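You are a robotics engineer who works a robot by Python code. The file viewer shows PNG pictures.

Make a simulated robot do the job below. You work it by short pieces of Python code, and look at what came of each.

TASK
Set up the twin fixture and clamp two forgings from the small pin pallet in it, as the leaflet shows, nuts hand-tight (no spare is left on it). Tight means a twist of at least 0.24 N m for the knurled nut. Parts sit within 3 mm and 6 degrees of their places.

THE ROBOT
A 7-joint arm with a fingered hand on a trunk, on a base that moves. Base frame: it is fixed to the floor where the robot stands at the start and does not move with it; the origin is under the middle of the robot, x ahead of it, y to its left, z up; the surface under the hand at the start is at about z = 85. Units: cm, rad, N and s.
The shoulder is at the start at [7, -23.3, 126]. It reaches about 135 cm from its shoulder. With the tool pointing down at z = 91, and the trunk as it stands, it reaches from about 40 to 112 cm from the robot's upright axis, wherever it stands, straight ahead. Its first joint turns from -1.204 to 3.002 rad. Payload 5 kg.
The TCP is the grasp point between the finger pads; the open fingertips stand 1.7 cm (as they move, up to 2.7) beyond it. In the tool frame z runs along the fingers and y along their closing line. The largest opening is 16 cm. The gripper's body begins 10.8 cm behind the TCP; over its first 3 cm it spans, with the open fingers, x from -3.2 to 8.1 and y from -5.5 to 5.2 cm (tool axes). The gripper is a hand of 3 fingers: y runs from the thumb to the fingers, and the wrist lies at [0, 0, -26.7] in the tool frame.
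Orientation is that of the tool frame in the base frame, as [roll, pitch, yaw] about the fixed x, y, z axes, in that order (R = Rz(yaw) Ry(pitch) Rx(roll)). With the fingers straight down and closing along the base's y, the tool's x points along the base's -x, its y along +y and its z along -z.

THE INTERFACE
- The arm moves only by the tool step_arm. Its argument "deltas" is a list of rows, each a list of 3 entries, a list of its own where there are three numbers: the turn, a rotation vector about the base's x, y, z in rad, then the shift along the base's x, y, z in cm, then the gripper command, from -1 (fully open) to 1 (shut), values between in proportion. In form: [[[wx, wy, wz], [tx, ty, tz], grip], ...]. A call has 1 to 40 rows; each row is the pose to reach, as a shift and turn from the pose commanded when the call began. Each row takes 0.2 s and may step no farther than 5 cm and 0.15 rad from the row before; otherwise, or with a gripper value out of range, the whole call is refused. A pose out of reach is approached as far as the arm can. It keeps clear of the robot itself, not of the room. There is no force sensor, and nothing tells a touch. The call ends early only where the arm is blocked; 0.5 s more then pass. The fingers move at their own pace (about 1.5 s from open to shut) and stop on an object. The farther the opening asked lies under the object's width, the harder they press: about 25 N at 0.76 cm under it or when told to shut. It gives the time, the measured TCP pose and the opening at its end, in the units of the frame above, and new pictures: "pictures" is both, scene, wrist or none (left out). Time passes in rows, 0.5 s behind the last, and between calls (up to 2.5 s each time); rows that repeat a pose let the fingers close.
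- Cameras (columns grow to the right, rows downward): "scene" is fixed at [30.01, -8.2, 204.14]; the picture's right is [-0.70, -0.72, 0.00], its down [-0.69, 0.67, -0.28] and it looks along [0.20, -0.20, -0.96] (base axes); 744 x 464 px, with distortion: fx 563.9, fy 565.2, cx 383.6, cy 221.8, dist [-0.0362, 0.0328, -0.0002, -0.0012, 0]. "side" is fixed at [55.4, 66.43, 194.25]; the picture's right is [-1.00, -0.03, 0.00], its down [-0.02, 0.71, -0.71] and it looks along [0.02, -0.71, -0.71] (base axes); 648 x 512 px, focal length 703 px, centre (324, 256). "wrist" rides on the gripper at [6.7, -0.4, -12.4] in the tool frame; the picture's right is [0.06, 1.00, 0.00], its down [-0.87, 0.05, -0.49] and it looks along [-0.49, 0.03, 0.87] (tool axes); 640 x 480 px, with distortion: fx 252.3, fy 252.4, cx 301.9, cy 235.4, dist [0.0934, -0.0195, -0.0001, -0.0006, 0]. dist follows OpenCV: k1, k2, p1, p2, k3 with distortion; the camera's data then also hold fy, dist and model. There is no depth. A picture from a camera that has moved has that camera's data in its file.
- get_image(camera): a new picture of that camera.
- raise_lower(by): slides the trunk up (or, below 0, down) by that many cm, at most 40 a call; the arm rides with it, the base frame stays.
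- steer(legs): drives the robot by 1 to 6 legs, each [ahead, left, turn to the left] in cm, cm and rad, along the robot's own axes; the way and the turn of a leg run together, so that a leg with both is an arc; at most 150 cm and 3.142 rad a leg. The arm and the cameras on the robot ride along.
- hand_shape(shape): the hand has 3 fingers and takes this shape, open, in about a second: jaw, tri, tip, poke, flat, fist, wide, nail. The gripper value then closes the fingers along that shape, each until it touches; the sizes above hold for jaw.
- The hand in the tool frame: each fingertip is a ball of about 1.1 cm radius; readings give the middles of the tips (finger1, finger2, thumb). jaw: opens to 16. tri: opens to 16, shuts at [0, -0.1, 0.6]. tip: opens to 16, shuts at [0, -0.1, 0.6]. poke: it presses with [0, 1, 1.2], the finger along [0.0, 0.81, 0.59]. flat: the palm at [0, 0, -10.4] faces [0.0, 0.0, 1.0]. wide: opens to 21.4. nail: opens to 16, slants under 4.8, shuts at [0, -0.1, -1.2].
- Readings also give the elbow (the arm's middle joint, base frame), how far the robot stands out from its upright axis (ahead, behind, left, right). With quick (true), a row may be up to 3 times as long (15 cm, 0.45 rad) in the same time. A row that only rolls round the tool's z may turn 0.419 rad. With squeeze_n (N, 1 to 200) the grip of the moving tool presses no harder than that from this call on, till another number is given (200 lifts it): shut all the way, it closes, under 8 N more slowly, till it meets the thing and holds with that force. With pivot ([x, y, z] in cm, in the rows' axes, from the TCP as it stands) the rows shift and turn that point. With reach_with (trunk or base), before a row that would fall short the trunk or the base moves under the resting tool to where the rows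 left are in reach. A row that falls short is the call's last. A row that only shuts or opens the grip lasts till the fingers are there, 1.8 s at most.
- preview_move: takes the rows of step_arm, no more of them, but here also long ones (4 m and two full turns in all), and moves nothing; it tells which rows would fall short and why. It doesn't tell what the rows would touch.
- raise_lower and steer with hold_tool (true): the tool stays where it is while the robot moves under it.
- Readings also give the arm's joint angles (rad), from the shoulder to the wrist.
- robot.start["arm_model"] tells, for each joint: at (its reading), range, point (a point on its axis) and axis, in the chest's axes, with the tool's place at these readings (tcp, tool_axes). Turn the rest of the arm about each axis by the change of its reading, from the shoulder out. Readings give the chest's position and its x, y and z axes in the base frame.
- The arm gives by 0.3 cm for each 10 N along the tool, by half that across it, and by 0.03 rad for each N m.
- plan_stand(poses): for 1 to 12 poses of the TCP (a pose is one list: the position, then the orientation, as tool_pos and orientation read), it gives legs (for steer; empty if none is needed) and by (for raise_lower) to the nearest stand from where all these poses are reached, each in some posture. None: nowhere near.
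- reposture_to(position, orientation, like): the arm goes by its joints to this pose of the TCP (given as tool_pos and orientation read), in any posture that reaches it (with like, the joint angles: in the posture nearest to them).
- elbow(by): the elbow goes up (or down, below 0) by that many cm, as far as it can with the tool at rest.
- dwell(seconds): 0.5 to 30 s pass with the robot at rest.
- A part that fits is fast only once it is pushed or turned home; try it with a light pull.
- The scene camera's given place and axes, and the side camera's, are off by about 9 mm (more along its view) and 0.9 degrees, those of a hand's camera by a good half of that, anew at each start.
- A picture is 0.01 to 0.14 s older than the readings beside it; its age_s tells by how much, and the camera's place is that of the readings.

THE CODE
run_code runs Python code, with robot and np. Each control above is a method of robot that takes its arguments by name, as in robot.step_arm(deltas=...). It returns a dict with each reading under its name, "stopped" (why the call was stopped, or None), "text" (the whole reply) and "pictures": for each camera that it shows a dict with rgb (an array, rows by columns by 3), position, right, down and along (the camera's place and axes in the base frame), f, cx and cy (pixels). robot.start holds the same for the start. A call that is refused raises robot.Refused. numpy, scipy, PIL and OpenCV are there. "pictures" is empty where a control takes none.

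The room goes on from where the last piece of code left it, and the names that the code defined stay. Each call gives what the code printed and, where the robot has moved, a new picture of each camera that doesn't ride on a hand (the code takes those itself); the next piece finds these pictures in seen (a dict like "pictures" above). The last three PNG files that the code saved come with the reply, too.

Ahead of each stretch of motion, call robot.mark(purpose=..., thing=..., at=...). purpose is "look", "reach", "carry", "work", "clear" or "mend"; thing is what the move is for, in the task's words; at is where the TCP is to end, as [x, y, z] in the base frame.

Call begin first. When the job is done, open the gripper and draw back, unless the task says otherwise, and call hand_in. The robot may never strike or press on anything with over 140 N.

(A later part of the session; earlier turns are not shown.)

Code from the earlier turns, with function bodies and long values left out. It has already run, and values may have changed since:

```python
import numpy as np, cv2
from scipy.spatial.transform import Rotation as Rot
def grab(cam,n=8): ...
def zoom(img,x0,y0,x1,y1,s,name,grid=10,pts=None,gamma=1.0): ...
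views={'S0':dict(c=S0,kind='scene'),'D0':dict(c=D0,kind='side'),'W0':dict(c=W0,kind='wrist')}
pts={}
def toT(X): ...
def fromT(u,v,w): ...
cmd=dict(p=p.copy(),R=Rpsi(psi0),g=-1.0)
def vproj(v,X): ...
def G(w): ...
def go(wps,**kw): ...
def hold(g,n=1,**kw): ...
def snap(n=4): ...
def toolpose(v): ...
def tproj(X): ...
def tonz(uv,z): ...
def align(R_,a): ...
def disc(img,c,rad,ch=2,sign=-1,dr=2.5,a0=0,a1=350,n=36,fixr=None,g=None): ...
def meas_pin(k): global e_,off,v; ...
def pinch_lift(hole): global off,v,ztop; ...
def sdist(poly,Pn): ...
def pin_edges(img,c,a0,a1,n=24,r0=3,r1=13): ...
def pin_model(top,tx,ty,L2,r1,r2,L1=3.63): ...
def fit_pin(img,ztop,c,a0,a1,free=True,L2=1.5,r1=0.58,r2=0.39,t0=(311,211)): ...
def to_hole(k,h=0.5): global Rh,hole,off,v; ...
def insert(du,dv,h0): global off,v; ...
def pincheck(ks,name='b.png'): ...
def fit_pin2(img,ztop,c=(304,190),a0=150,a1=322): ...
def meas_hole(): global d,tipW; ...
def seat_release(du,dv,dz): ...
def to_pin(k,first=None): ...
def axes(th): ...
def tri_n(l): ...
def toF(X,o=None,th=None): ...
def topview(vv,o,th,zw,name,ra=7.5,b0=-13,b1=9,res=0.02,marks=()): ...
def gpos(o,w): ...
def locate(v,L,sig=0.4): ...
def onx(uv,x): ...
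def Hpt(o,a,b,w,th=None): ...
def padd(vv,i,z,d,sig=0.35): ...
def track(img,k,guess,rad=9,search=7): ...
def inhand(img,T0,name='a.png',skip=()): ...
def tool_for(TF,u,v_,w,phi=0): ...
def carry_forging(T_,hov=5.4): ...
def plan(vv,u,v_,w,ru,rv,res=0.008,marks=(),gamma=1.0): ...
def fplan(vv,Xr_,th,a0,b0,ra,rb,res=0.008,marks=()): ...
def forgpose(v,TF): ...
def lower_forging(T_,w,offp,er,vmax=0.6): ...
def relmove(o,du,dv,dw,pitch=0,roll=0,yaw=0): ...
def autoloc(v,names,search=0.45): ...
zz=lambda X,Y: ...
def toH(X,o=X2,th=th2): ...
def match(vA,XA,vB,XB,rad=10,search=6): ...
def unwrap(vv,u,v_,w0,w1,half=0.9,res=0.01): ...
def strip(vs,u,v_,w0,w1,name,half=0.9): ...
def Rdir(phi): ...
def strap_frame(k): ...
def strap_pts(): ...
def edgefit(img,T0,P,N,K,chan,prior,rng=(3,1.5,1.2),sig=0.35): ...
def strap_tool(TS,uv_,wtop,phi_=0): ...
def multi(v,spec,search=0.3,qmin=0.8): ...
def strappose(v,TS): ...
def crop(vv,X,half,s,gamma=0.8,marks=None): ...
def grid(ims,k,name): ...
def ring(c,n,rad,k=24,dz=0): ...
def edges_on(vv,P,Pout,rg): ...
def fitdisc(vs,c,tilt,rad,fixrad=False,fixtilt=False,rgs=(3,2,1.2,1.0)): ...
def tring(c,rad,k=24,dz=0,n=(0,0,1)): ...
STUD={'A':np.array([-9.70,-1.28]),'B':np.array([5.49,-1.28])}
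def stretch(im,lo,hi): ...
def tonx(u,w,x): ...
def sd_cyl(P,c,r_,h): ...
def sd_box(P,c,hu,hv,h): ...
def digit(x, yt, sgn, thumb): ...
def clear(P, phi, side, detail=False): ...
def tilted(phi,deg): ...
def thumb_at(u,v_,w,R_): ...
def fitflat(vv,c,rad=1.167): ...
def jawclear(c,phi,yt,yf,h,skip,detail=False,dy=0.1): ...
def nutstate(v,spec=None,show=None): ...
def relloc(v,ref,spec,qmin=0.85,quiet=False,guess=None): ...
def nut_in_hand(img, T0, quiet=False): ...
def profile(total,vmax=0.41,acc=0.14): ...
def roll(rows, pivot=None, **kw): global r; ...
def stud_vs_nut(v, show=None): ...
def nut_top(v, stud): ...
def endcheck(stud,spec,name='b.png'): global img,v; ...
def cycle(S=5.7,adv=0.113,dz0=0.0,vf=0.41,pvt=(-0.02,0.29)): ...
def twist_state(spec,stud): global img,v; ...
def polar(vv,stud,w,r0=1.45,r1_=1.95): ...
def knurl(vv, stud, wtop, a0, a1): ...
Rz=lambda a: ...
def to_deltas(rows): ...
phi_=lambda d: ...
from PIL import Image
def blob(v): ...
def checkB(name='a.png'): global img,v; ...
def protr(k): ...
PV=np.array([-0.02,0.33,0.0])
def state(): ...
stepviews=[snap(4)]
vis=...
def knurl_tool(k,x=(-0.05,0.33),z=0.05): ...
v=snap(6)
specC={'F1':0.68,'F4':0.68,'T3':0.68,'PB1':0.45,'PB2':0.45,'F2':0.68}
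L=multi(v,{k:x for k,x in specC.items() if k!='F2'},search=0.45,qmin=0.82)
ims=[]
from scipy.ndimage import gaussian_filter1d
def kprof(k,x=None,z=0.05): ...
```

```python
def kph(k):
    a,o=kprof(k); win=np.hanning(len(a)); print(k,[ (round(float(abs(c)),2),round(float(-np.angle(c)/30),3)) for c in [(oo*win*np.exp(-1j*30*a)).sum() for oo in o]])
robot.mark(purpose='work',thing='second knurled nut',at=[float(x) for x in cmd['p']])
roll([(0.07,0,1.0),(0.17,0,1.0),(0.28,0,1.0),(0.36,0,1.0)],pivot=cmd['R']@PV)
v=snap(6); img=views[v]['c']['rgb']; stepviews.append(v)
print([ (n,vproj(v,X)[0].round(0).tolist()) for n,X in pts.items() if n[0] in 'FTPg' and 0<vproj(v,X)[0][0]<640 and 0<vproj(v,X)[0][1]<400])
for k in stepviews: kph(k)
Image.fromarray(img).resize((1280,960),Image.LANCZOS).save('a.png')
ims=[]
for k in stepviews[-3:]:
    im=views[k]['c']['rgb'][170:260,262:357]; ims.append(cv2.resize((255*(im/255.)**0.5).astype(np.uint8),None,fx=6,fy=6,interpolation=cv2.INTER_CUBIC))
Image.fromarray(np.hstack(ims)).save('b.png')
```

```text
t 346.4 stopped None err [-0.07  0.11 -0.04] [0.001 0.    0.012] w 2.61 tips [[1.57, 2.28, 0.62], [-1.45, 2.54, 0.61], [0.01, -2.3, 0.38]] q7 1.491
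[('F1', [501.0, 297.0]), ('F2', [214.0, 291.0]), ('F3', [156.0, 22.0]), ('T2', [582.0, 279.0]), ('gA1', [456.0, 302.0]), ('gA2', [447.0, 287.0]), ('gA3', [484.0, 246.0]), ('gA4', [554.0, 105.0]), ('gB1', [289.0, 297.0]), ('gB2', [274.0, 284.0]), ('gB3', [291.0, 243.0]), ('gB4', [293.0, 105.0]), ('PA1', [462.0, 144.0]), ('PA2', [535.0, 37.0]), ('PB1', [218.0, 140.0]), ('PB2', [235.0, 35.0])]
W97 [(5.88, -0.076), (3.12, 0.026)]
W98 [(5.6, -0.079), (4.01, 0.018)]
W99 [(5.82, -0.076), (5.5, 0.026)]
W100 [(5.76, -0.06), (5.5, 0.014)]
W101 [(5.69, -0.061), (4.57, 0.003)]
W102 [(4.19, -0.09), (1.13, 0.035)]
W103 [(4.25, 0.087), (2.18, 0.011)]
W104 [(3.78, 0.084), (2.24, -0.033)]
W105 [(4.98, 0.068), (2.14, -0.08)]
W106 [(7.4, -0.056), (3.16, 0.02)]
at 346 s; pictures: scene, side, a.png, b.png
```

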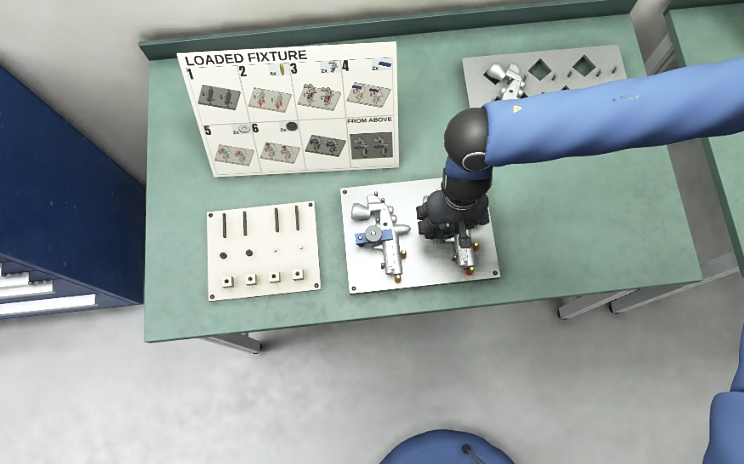

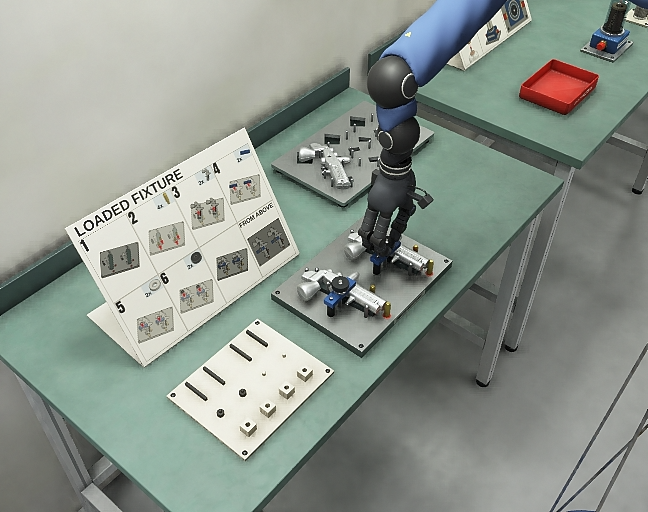

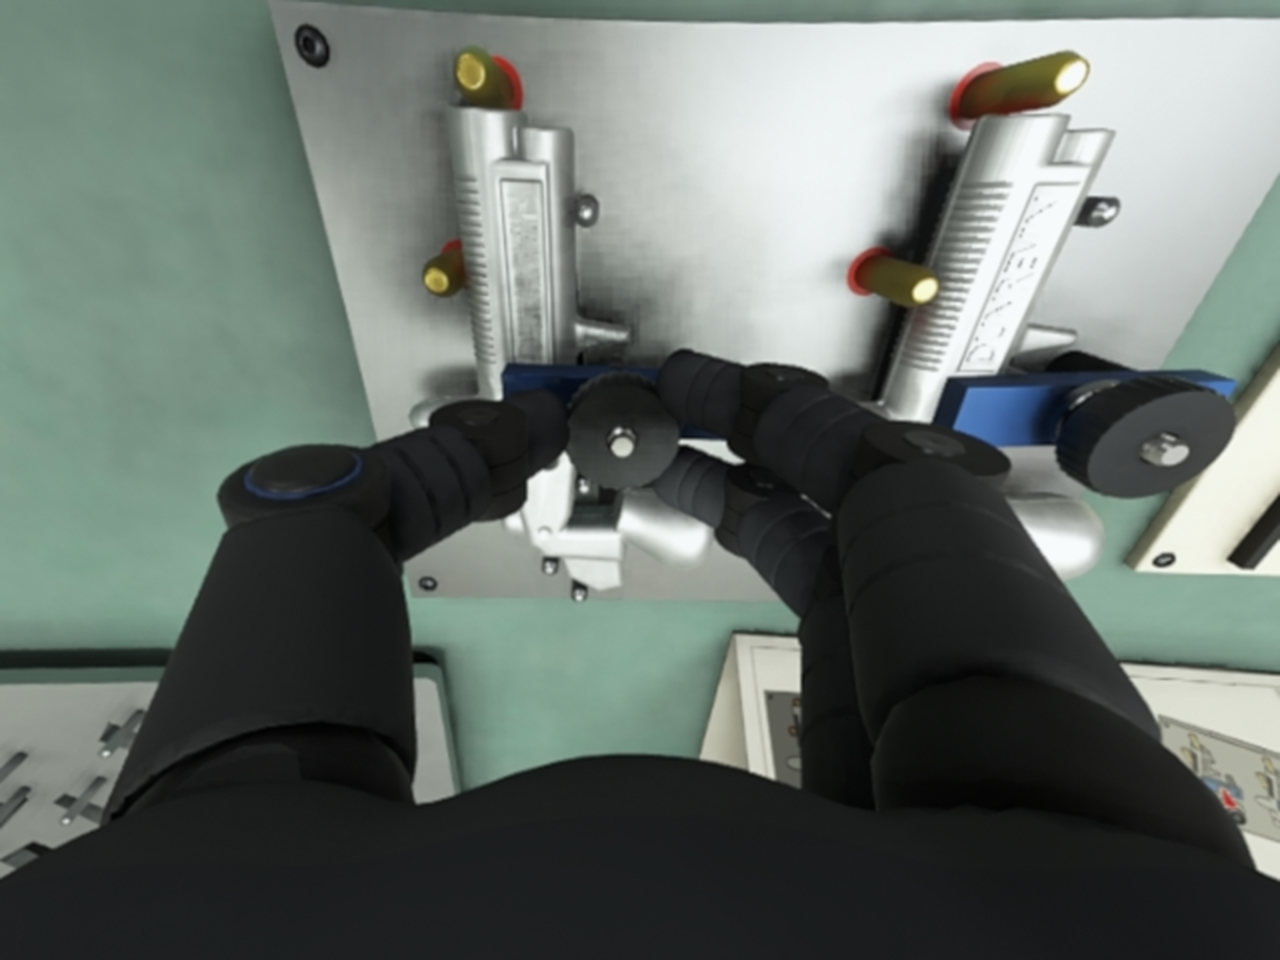

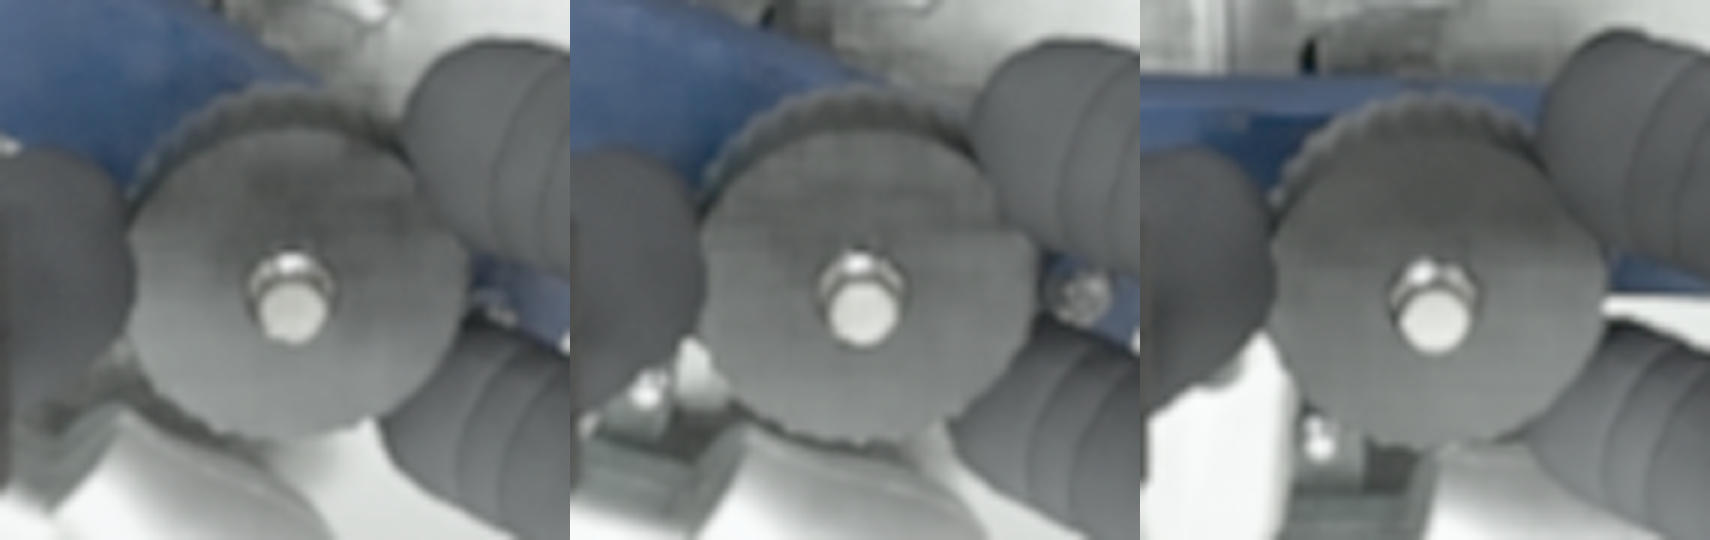

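```python
specD={'F2':0.68,'F3':0.68,'T2':0.68,'PB1':0.45,'PB2':0.45}
vt=v
L=multi(v,specD,search=0.45,qmin=0.82); locate(v,L,0.3); print('nut top',nut_top(v,STUD['B'])); protr(v)
robot.mark(purpose='clear',thing='second knurled nut',at=[float(x) for x in cmd['p']])
hold(G(4.6),1)
v=snap(6); img=views[v]['c']['rgb']; vo=v
L=multi(v,specD,search=0.45,qmin=0.82); locate(v,L,0.3); print('nut top',nut_top(v,STUD['B'])); protr(v)
relloc(vo,vt,{'F2':7,'F3':11,'T2':8,'PB1':9,'PB2':9,'PA1':8,'PA2':9,'gB4':7,'gA4':8})
print('spring-back',Rot.from_matrix(toolpose(vo)[1]@toolpose(vt)[1].T).as_rotvec().round(4))
kph(vt); kph(vo)
ims=[]
for k in (vt,vo):
    im=views[k]['c']['rgb'][170:260,252:367]; ims.append(cv2.resize((255*(im/255.)**0.5).astype(np.uint8),None,fx=6,fy=6,interpolation=cv2.INTER_CUBIC))
Image.fromarray(np.hstack(ims)).save('b.png')
```

```text
F2 0.9 [213.6 291.4] [-0.7  0.3]; F3 0.89 [155.8  22.7] [-0.4  0.5]; T2 0.92 [581.6 279.7] [-0.2  0.5]; PB1 0.8 [217.7 139.8] [-0.1 -0.1]; PB2 0.79 [235.2  35.8] [-0.2  0.7]; 
res [ 0.2  0.  -0.1 -0.  -0.1  0. ] [-0.001 -0.     0.001  0.018  0.03  -0.012]
W106 tool [ 44.5  -40.21  94.09] minus cmd [-0.06  0.05  0.06] [0.0008 0.0001 0.0118] minus reading [ 0.01 -0.07  0.1 ]
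nut top 7.0057057914115015
W106 stud [310.68 223.04] 5.3 nut [309.12 220.18] dv [1.56 2.86]
t 347.5 stopped None pos [44.54, -40.2, 94.05] err [-0.02  0.05  0.02] [ 0.001 -0.001 -0.002] w 4.57 tips [[1.54, 3.38, 0.62], [-1.6, 3.33, 0.7], [-0.01, -3.54, 0.48]] q [1.407, 1.23, -1.861, 2.046, -1.19, -0.257, 1.501]
F2 0.89 [215.6 291.1] [0.2 1. ]; F3 0.91 [154.1  22.4] [2.  3.2]; T2 0.92 [586.  275.2] [-0.4  1.4]; PB1 0.78 [217.3 138.6] [1.7 1.6]; PB2 0.73 [233.3  33.5] [1.9 3.6]; 
res [ 0.2 -0.  -0.1 -0.  -0.   0. ] [-0.003 -0.     0.001 -0.083  0.026  0.038]
W107 tool [ 44.6  -40.31  94.12] minus cmd [ 0.04 -0.06  0.1 ] [ 0.001   0.0002 -0.0022] minus reading [ 0.06 -0.11  0.07]
nut top 7.011487528268534
W107 stud [311.3 220.5] 5.21 nut [307.33 217.37] dv [3.98 3.13]
res [-0.1 -0.1  0.  -0.   0.  -0.  -0.1  0.1 -0.   0.   0.  -0.1 -0.   0.1 -0.   0.   0.1 -0.1] [-0.003  0.     0.001 -0.084  0.027  0.045]
W107 tool [ 44.6  -40.31  94.13] minus cmd [ 0.04 -0.06  0.11] [ 0.0009  0.0002 -0.0021] minus reading [ 0.06 -0.11  0.08]
spring-back [ 0.0001  0.0001 -0.0139]
W106 [(7.4, -0.056), (3.16, 0.02)]
W107 [(3.29, -0.085), (4.68, -0.08)]
at 348 s; pictures: scene, side, b.png
```

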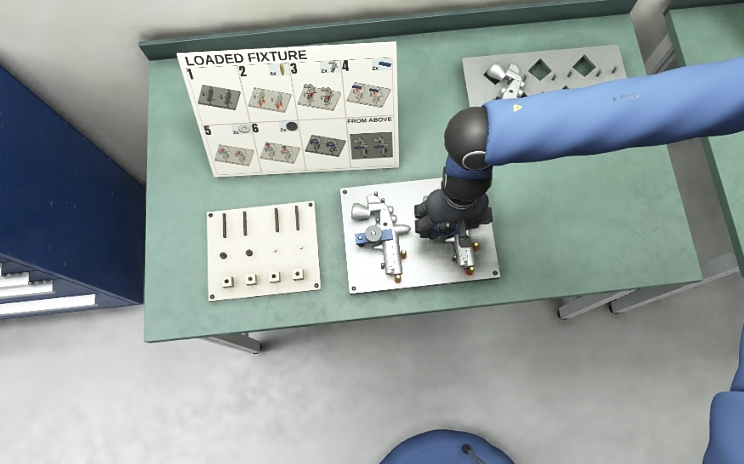

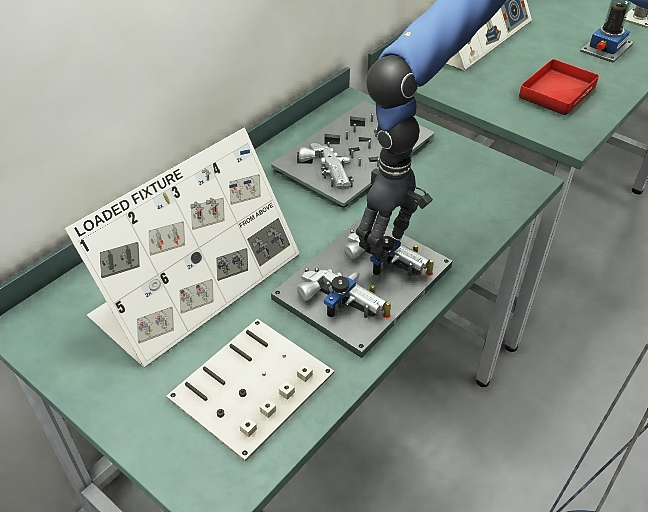

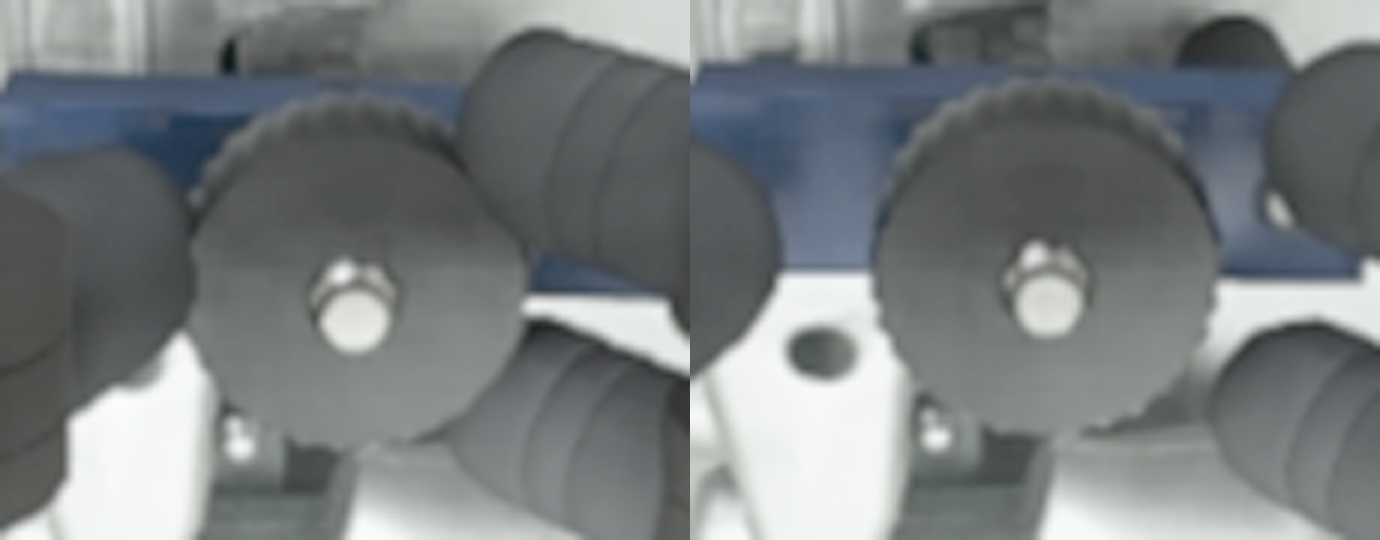

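```python
u0=toT(cmd['p']); pe=fromT(u0[0]+1.0,-12.0,26.0)
robot.mark(purpose='clear',thing='second knurled nut',at=[float(x) for x in pe])
go([(fromT(u0[0],u0[1],10.5),cmd['R'],G(5.2)),(fromT(u0[0],u0[1]-1.0,16),cmd['R'],G(10)),(pe,cmd['R'],-1.0)],vmax=3.5,acc=1.0,blend=3.0)
v=snap(6); img=views[v]['c']['rgb']
Image.fromarray(img).resize((1280,960),Image.LANCZOS).save('a.png')
Sc,_=grab('scene',8); Sd,_=grab('side',8)
zoom(Sc['rgb'],170,30,520,310,4,'b.png',grid=0)
zoom(Sd['rgb'],260,190,470,370,6,'c.png',grid=0)
```

```text
t 350.8 stopped None pos [35.69, -34.2, 113.15] err [0.13 0.17 0.03] [ 0.001 -0.001 -0.002] w 16.0 tips [[1.43, 9.05, 0.6], [-1.59, 8.97, 0.69], [-0.03, -9.3, 0.5]] q [1.922, 1.283, -2.026, 2.447, -1.421, -0.037, 1.866]
at 351 s; pictures: scene, side, a.png, b.png, c.png
```

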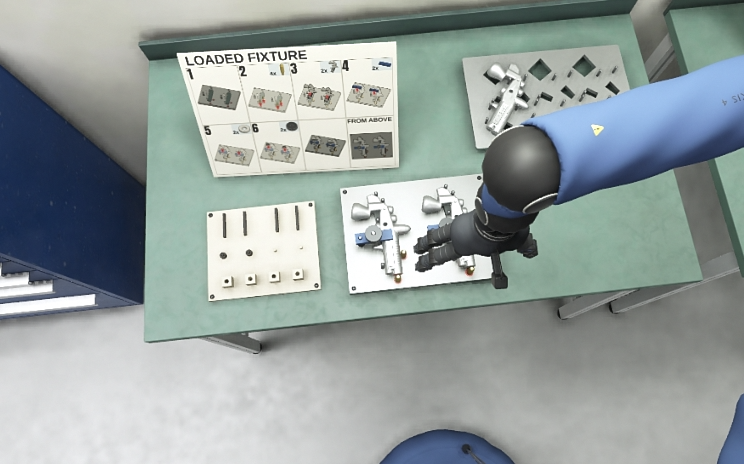

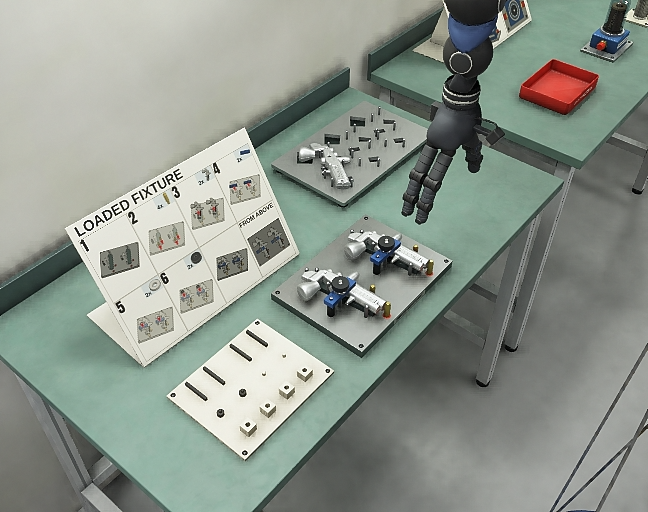

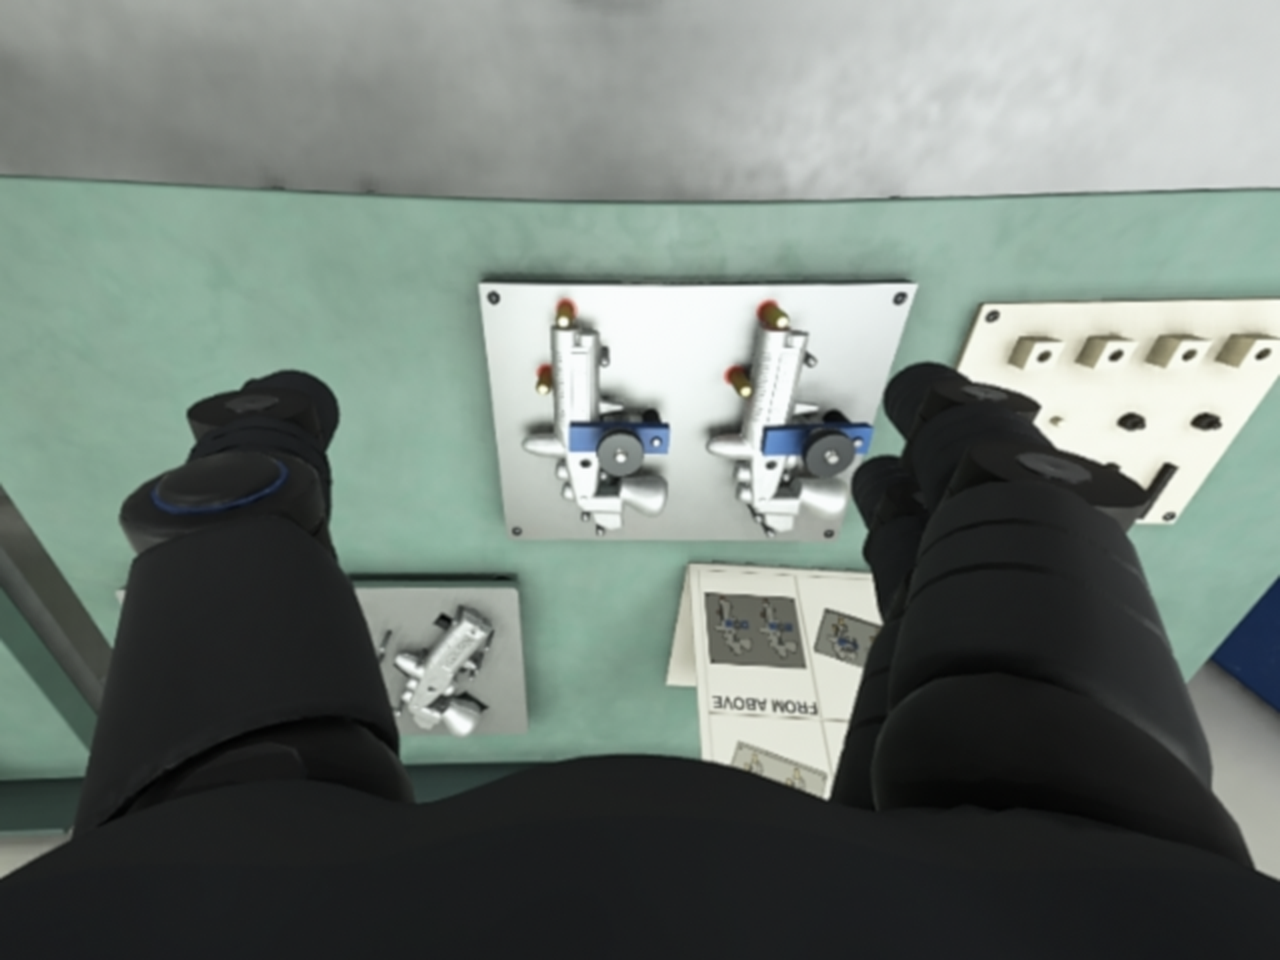

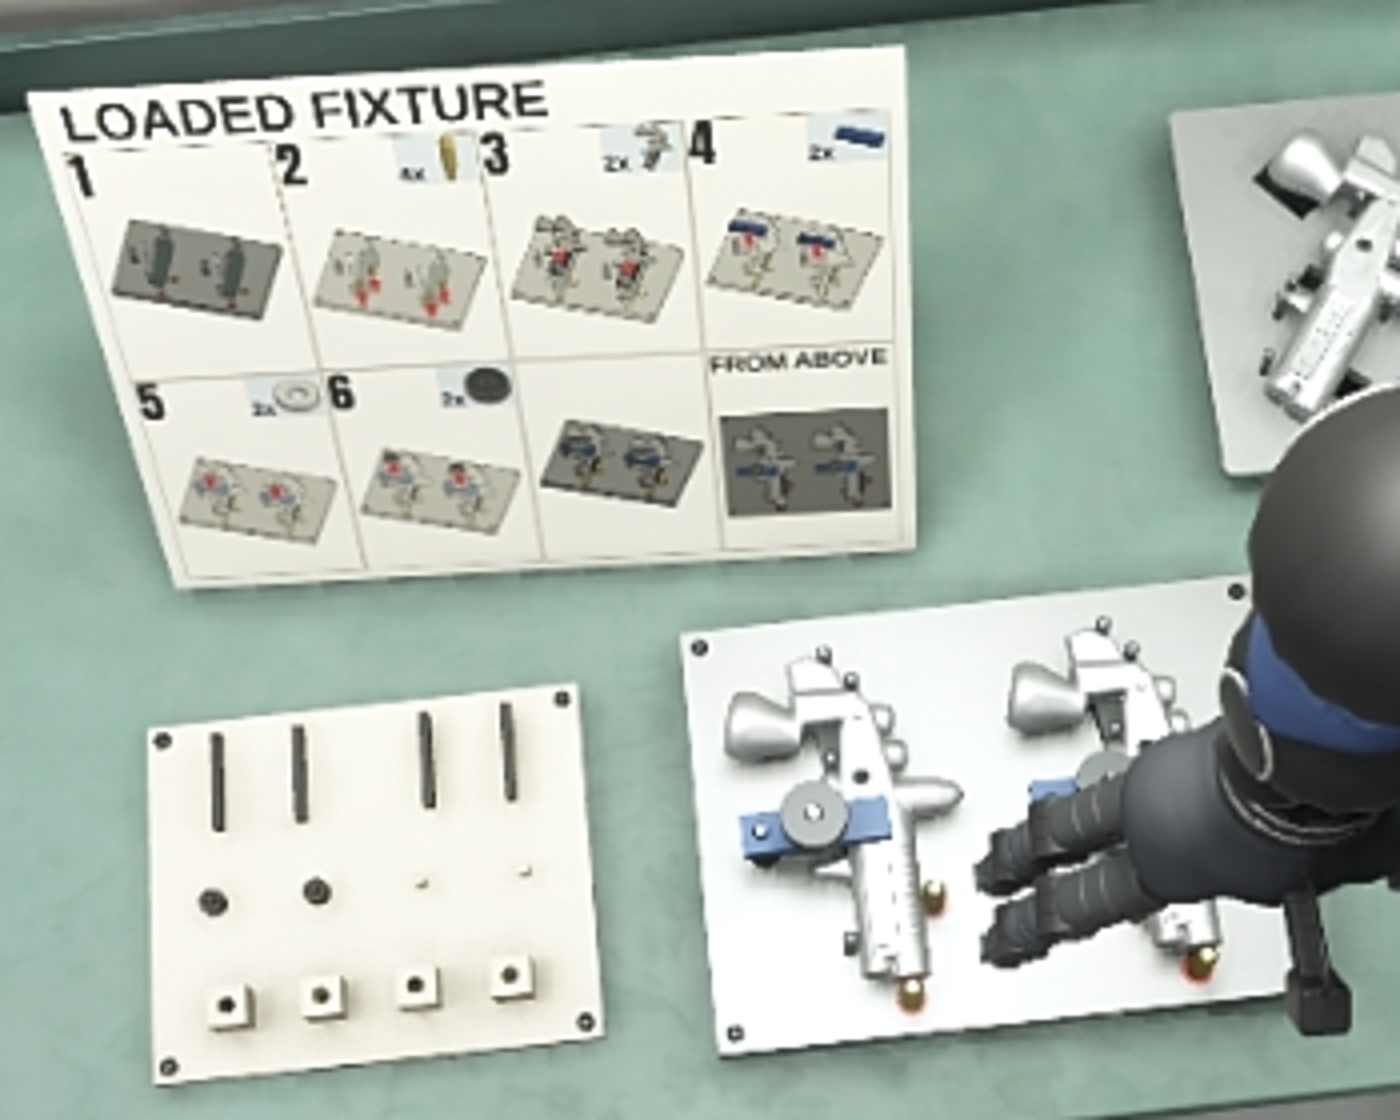

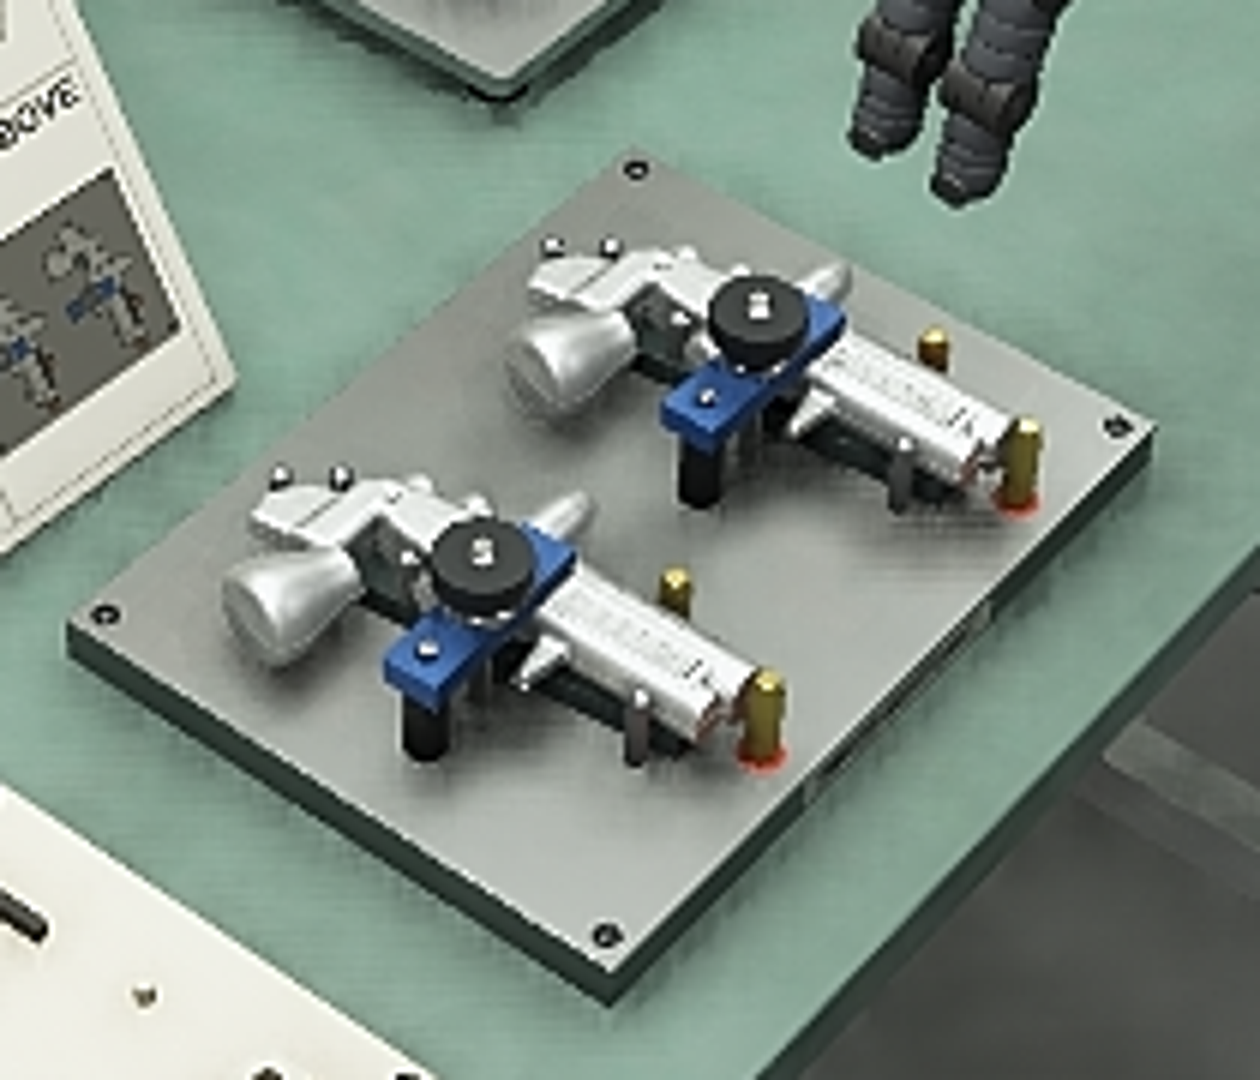

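Request:
hand_in()

```text
Handed in.
```

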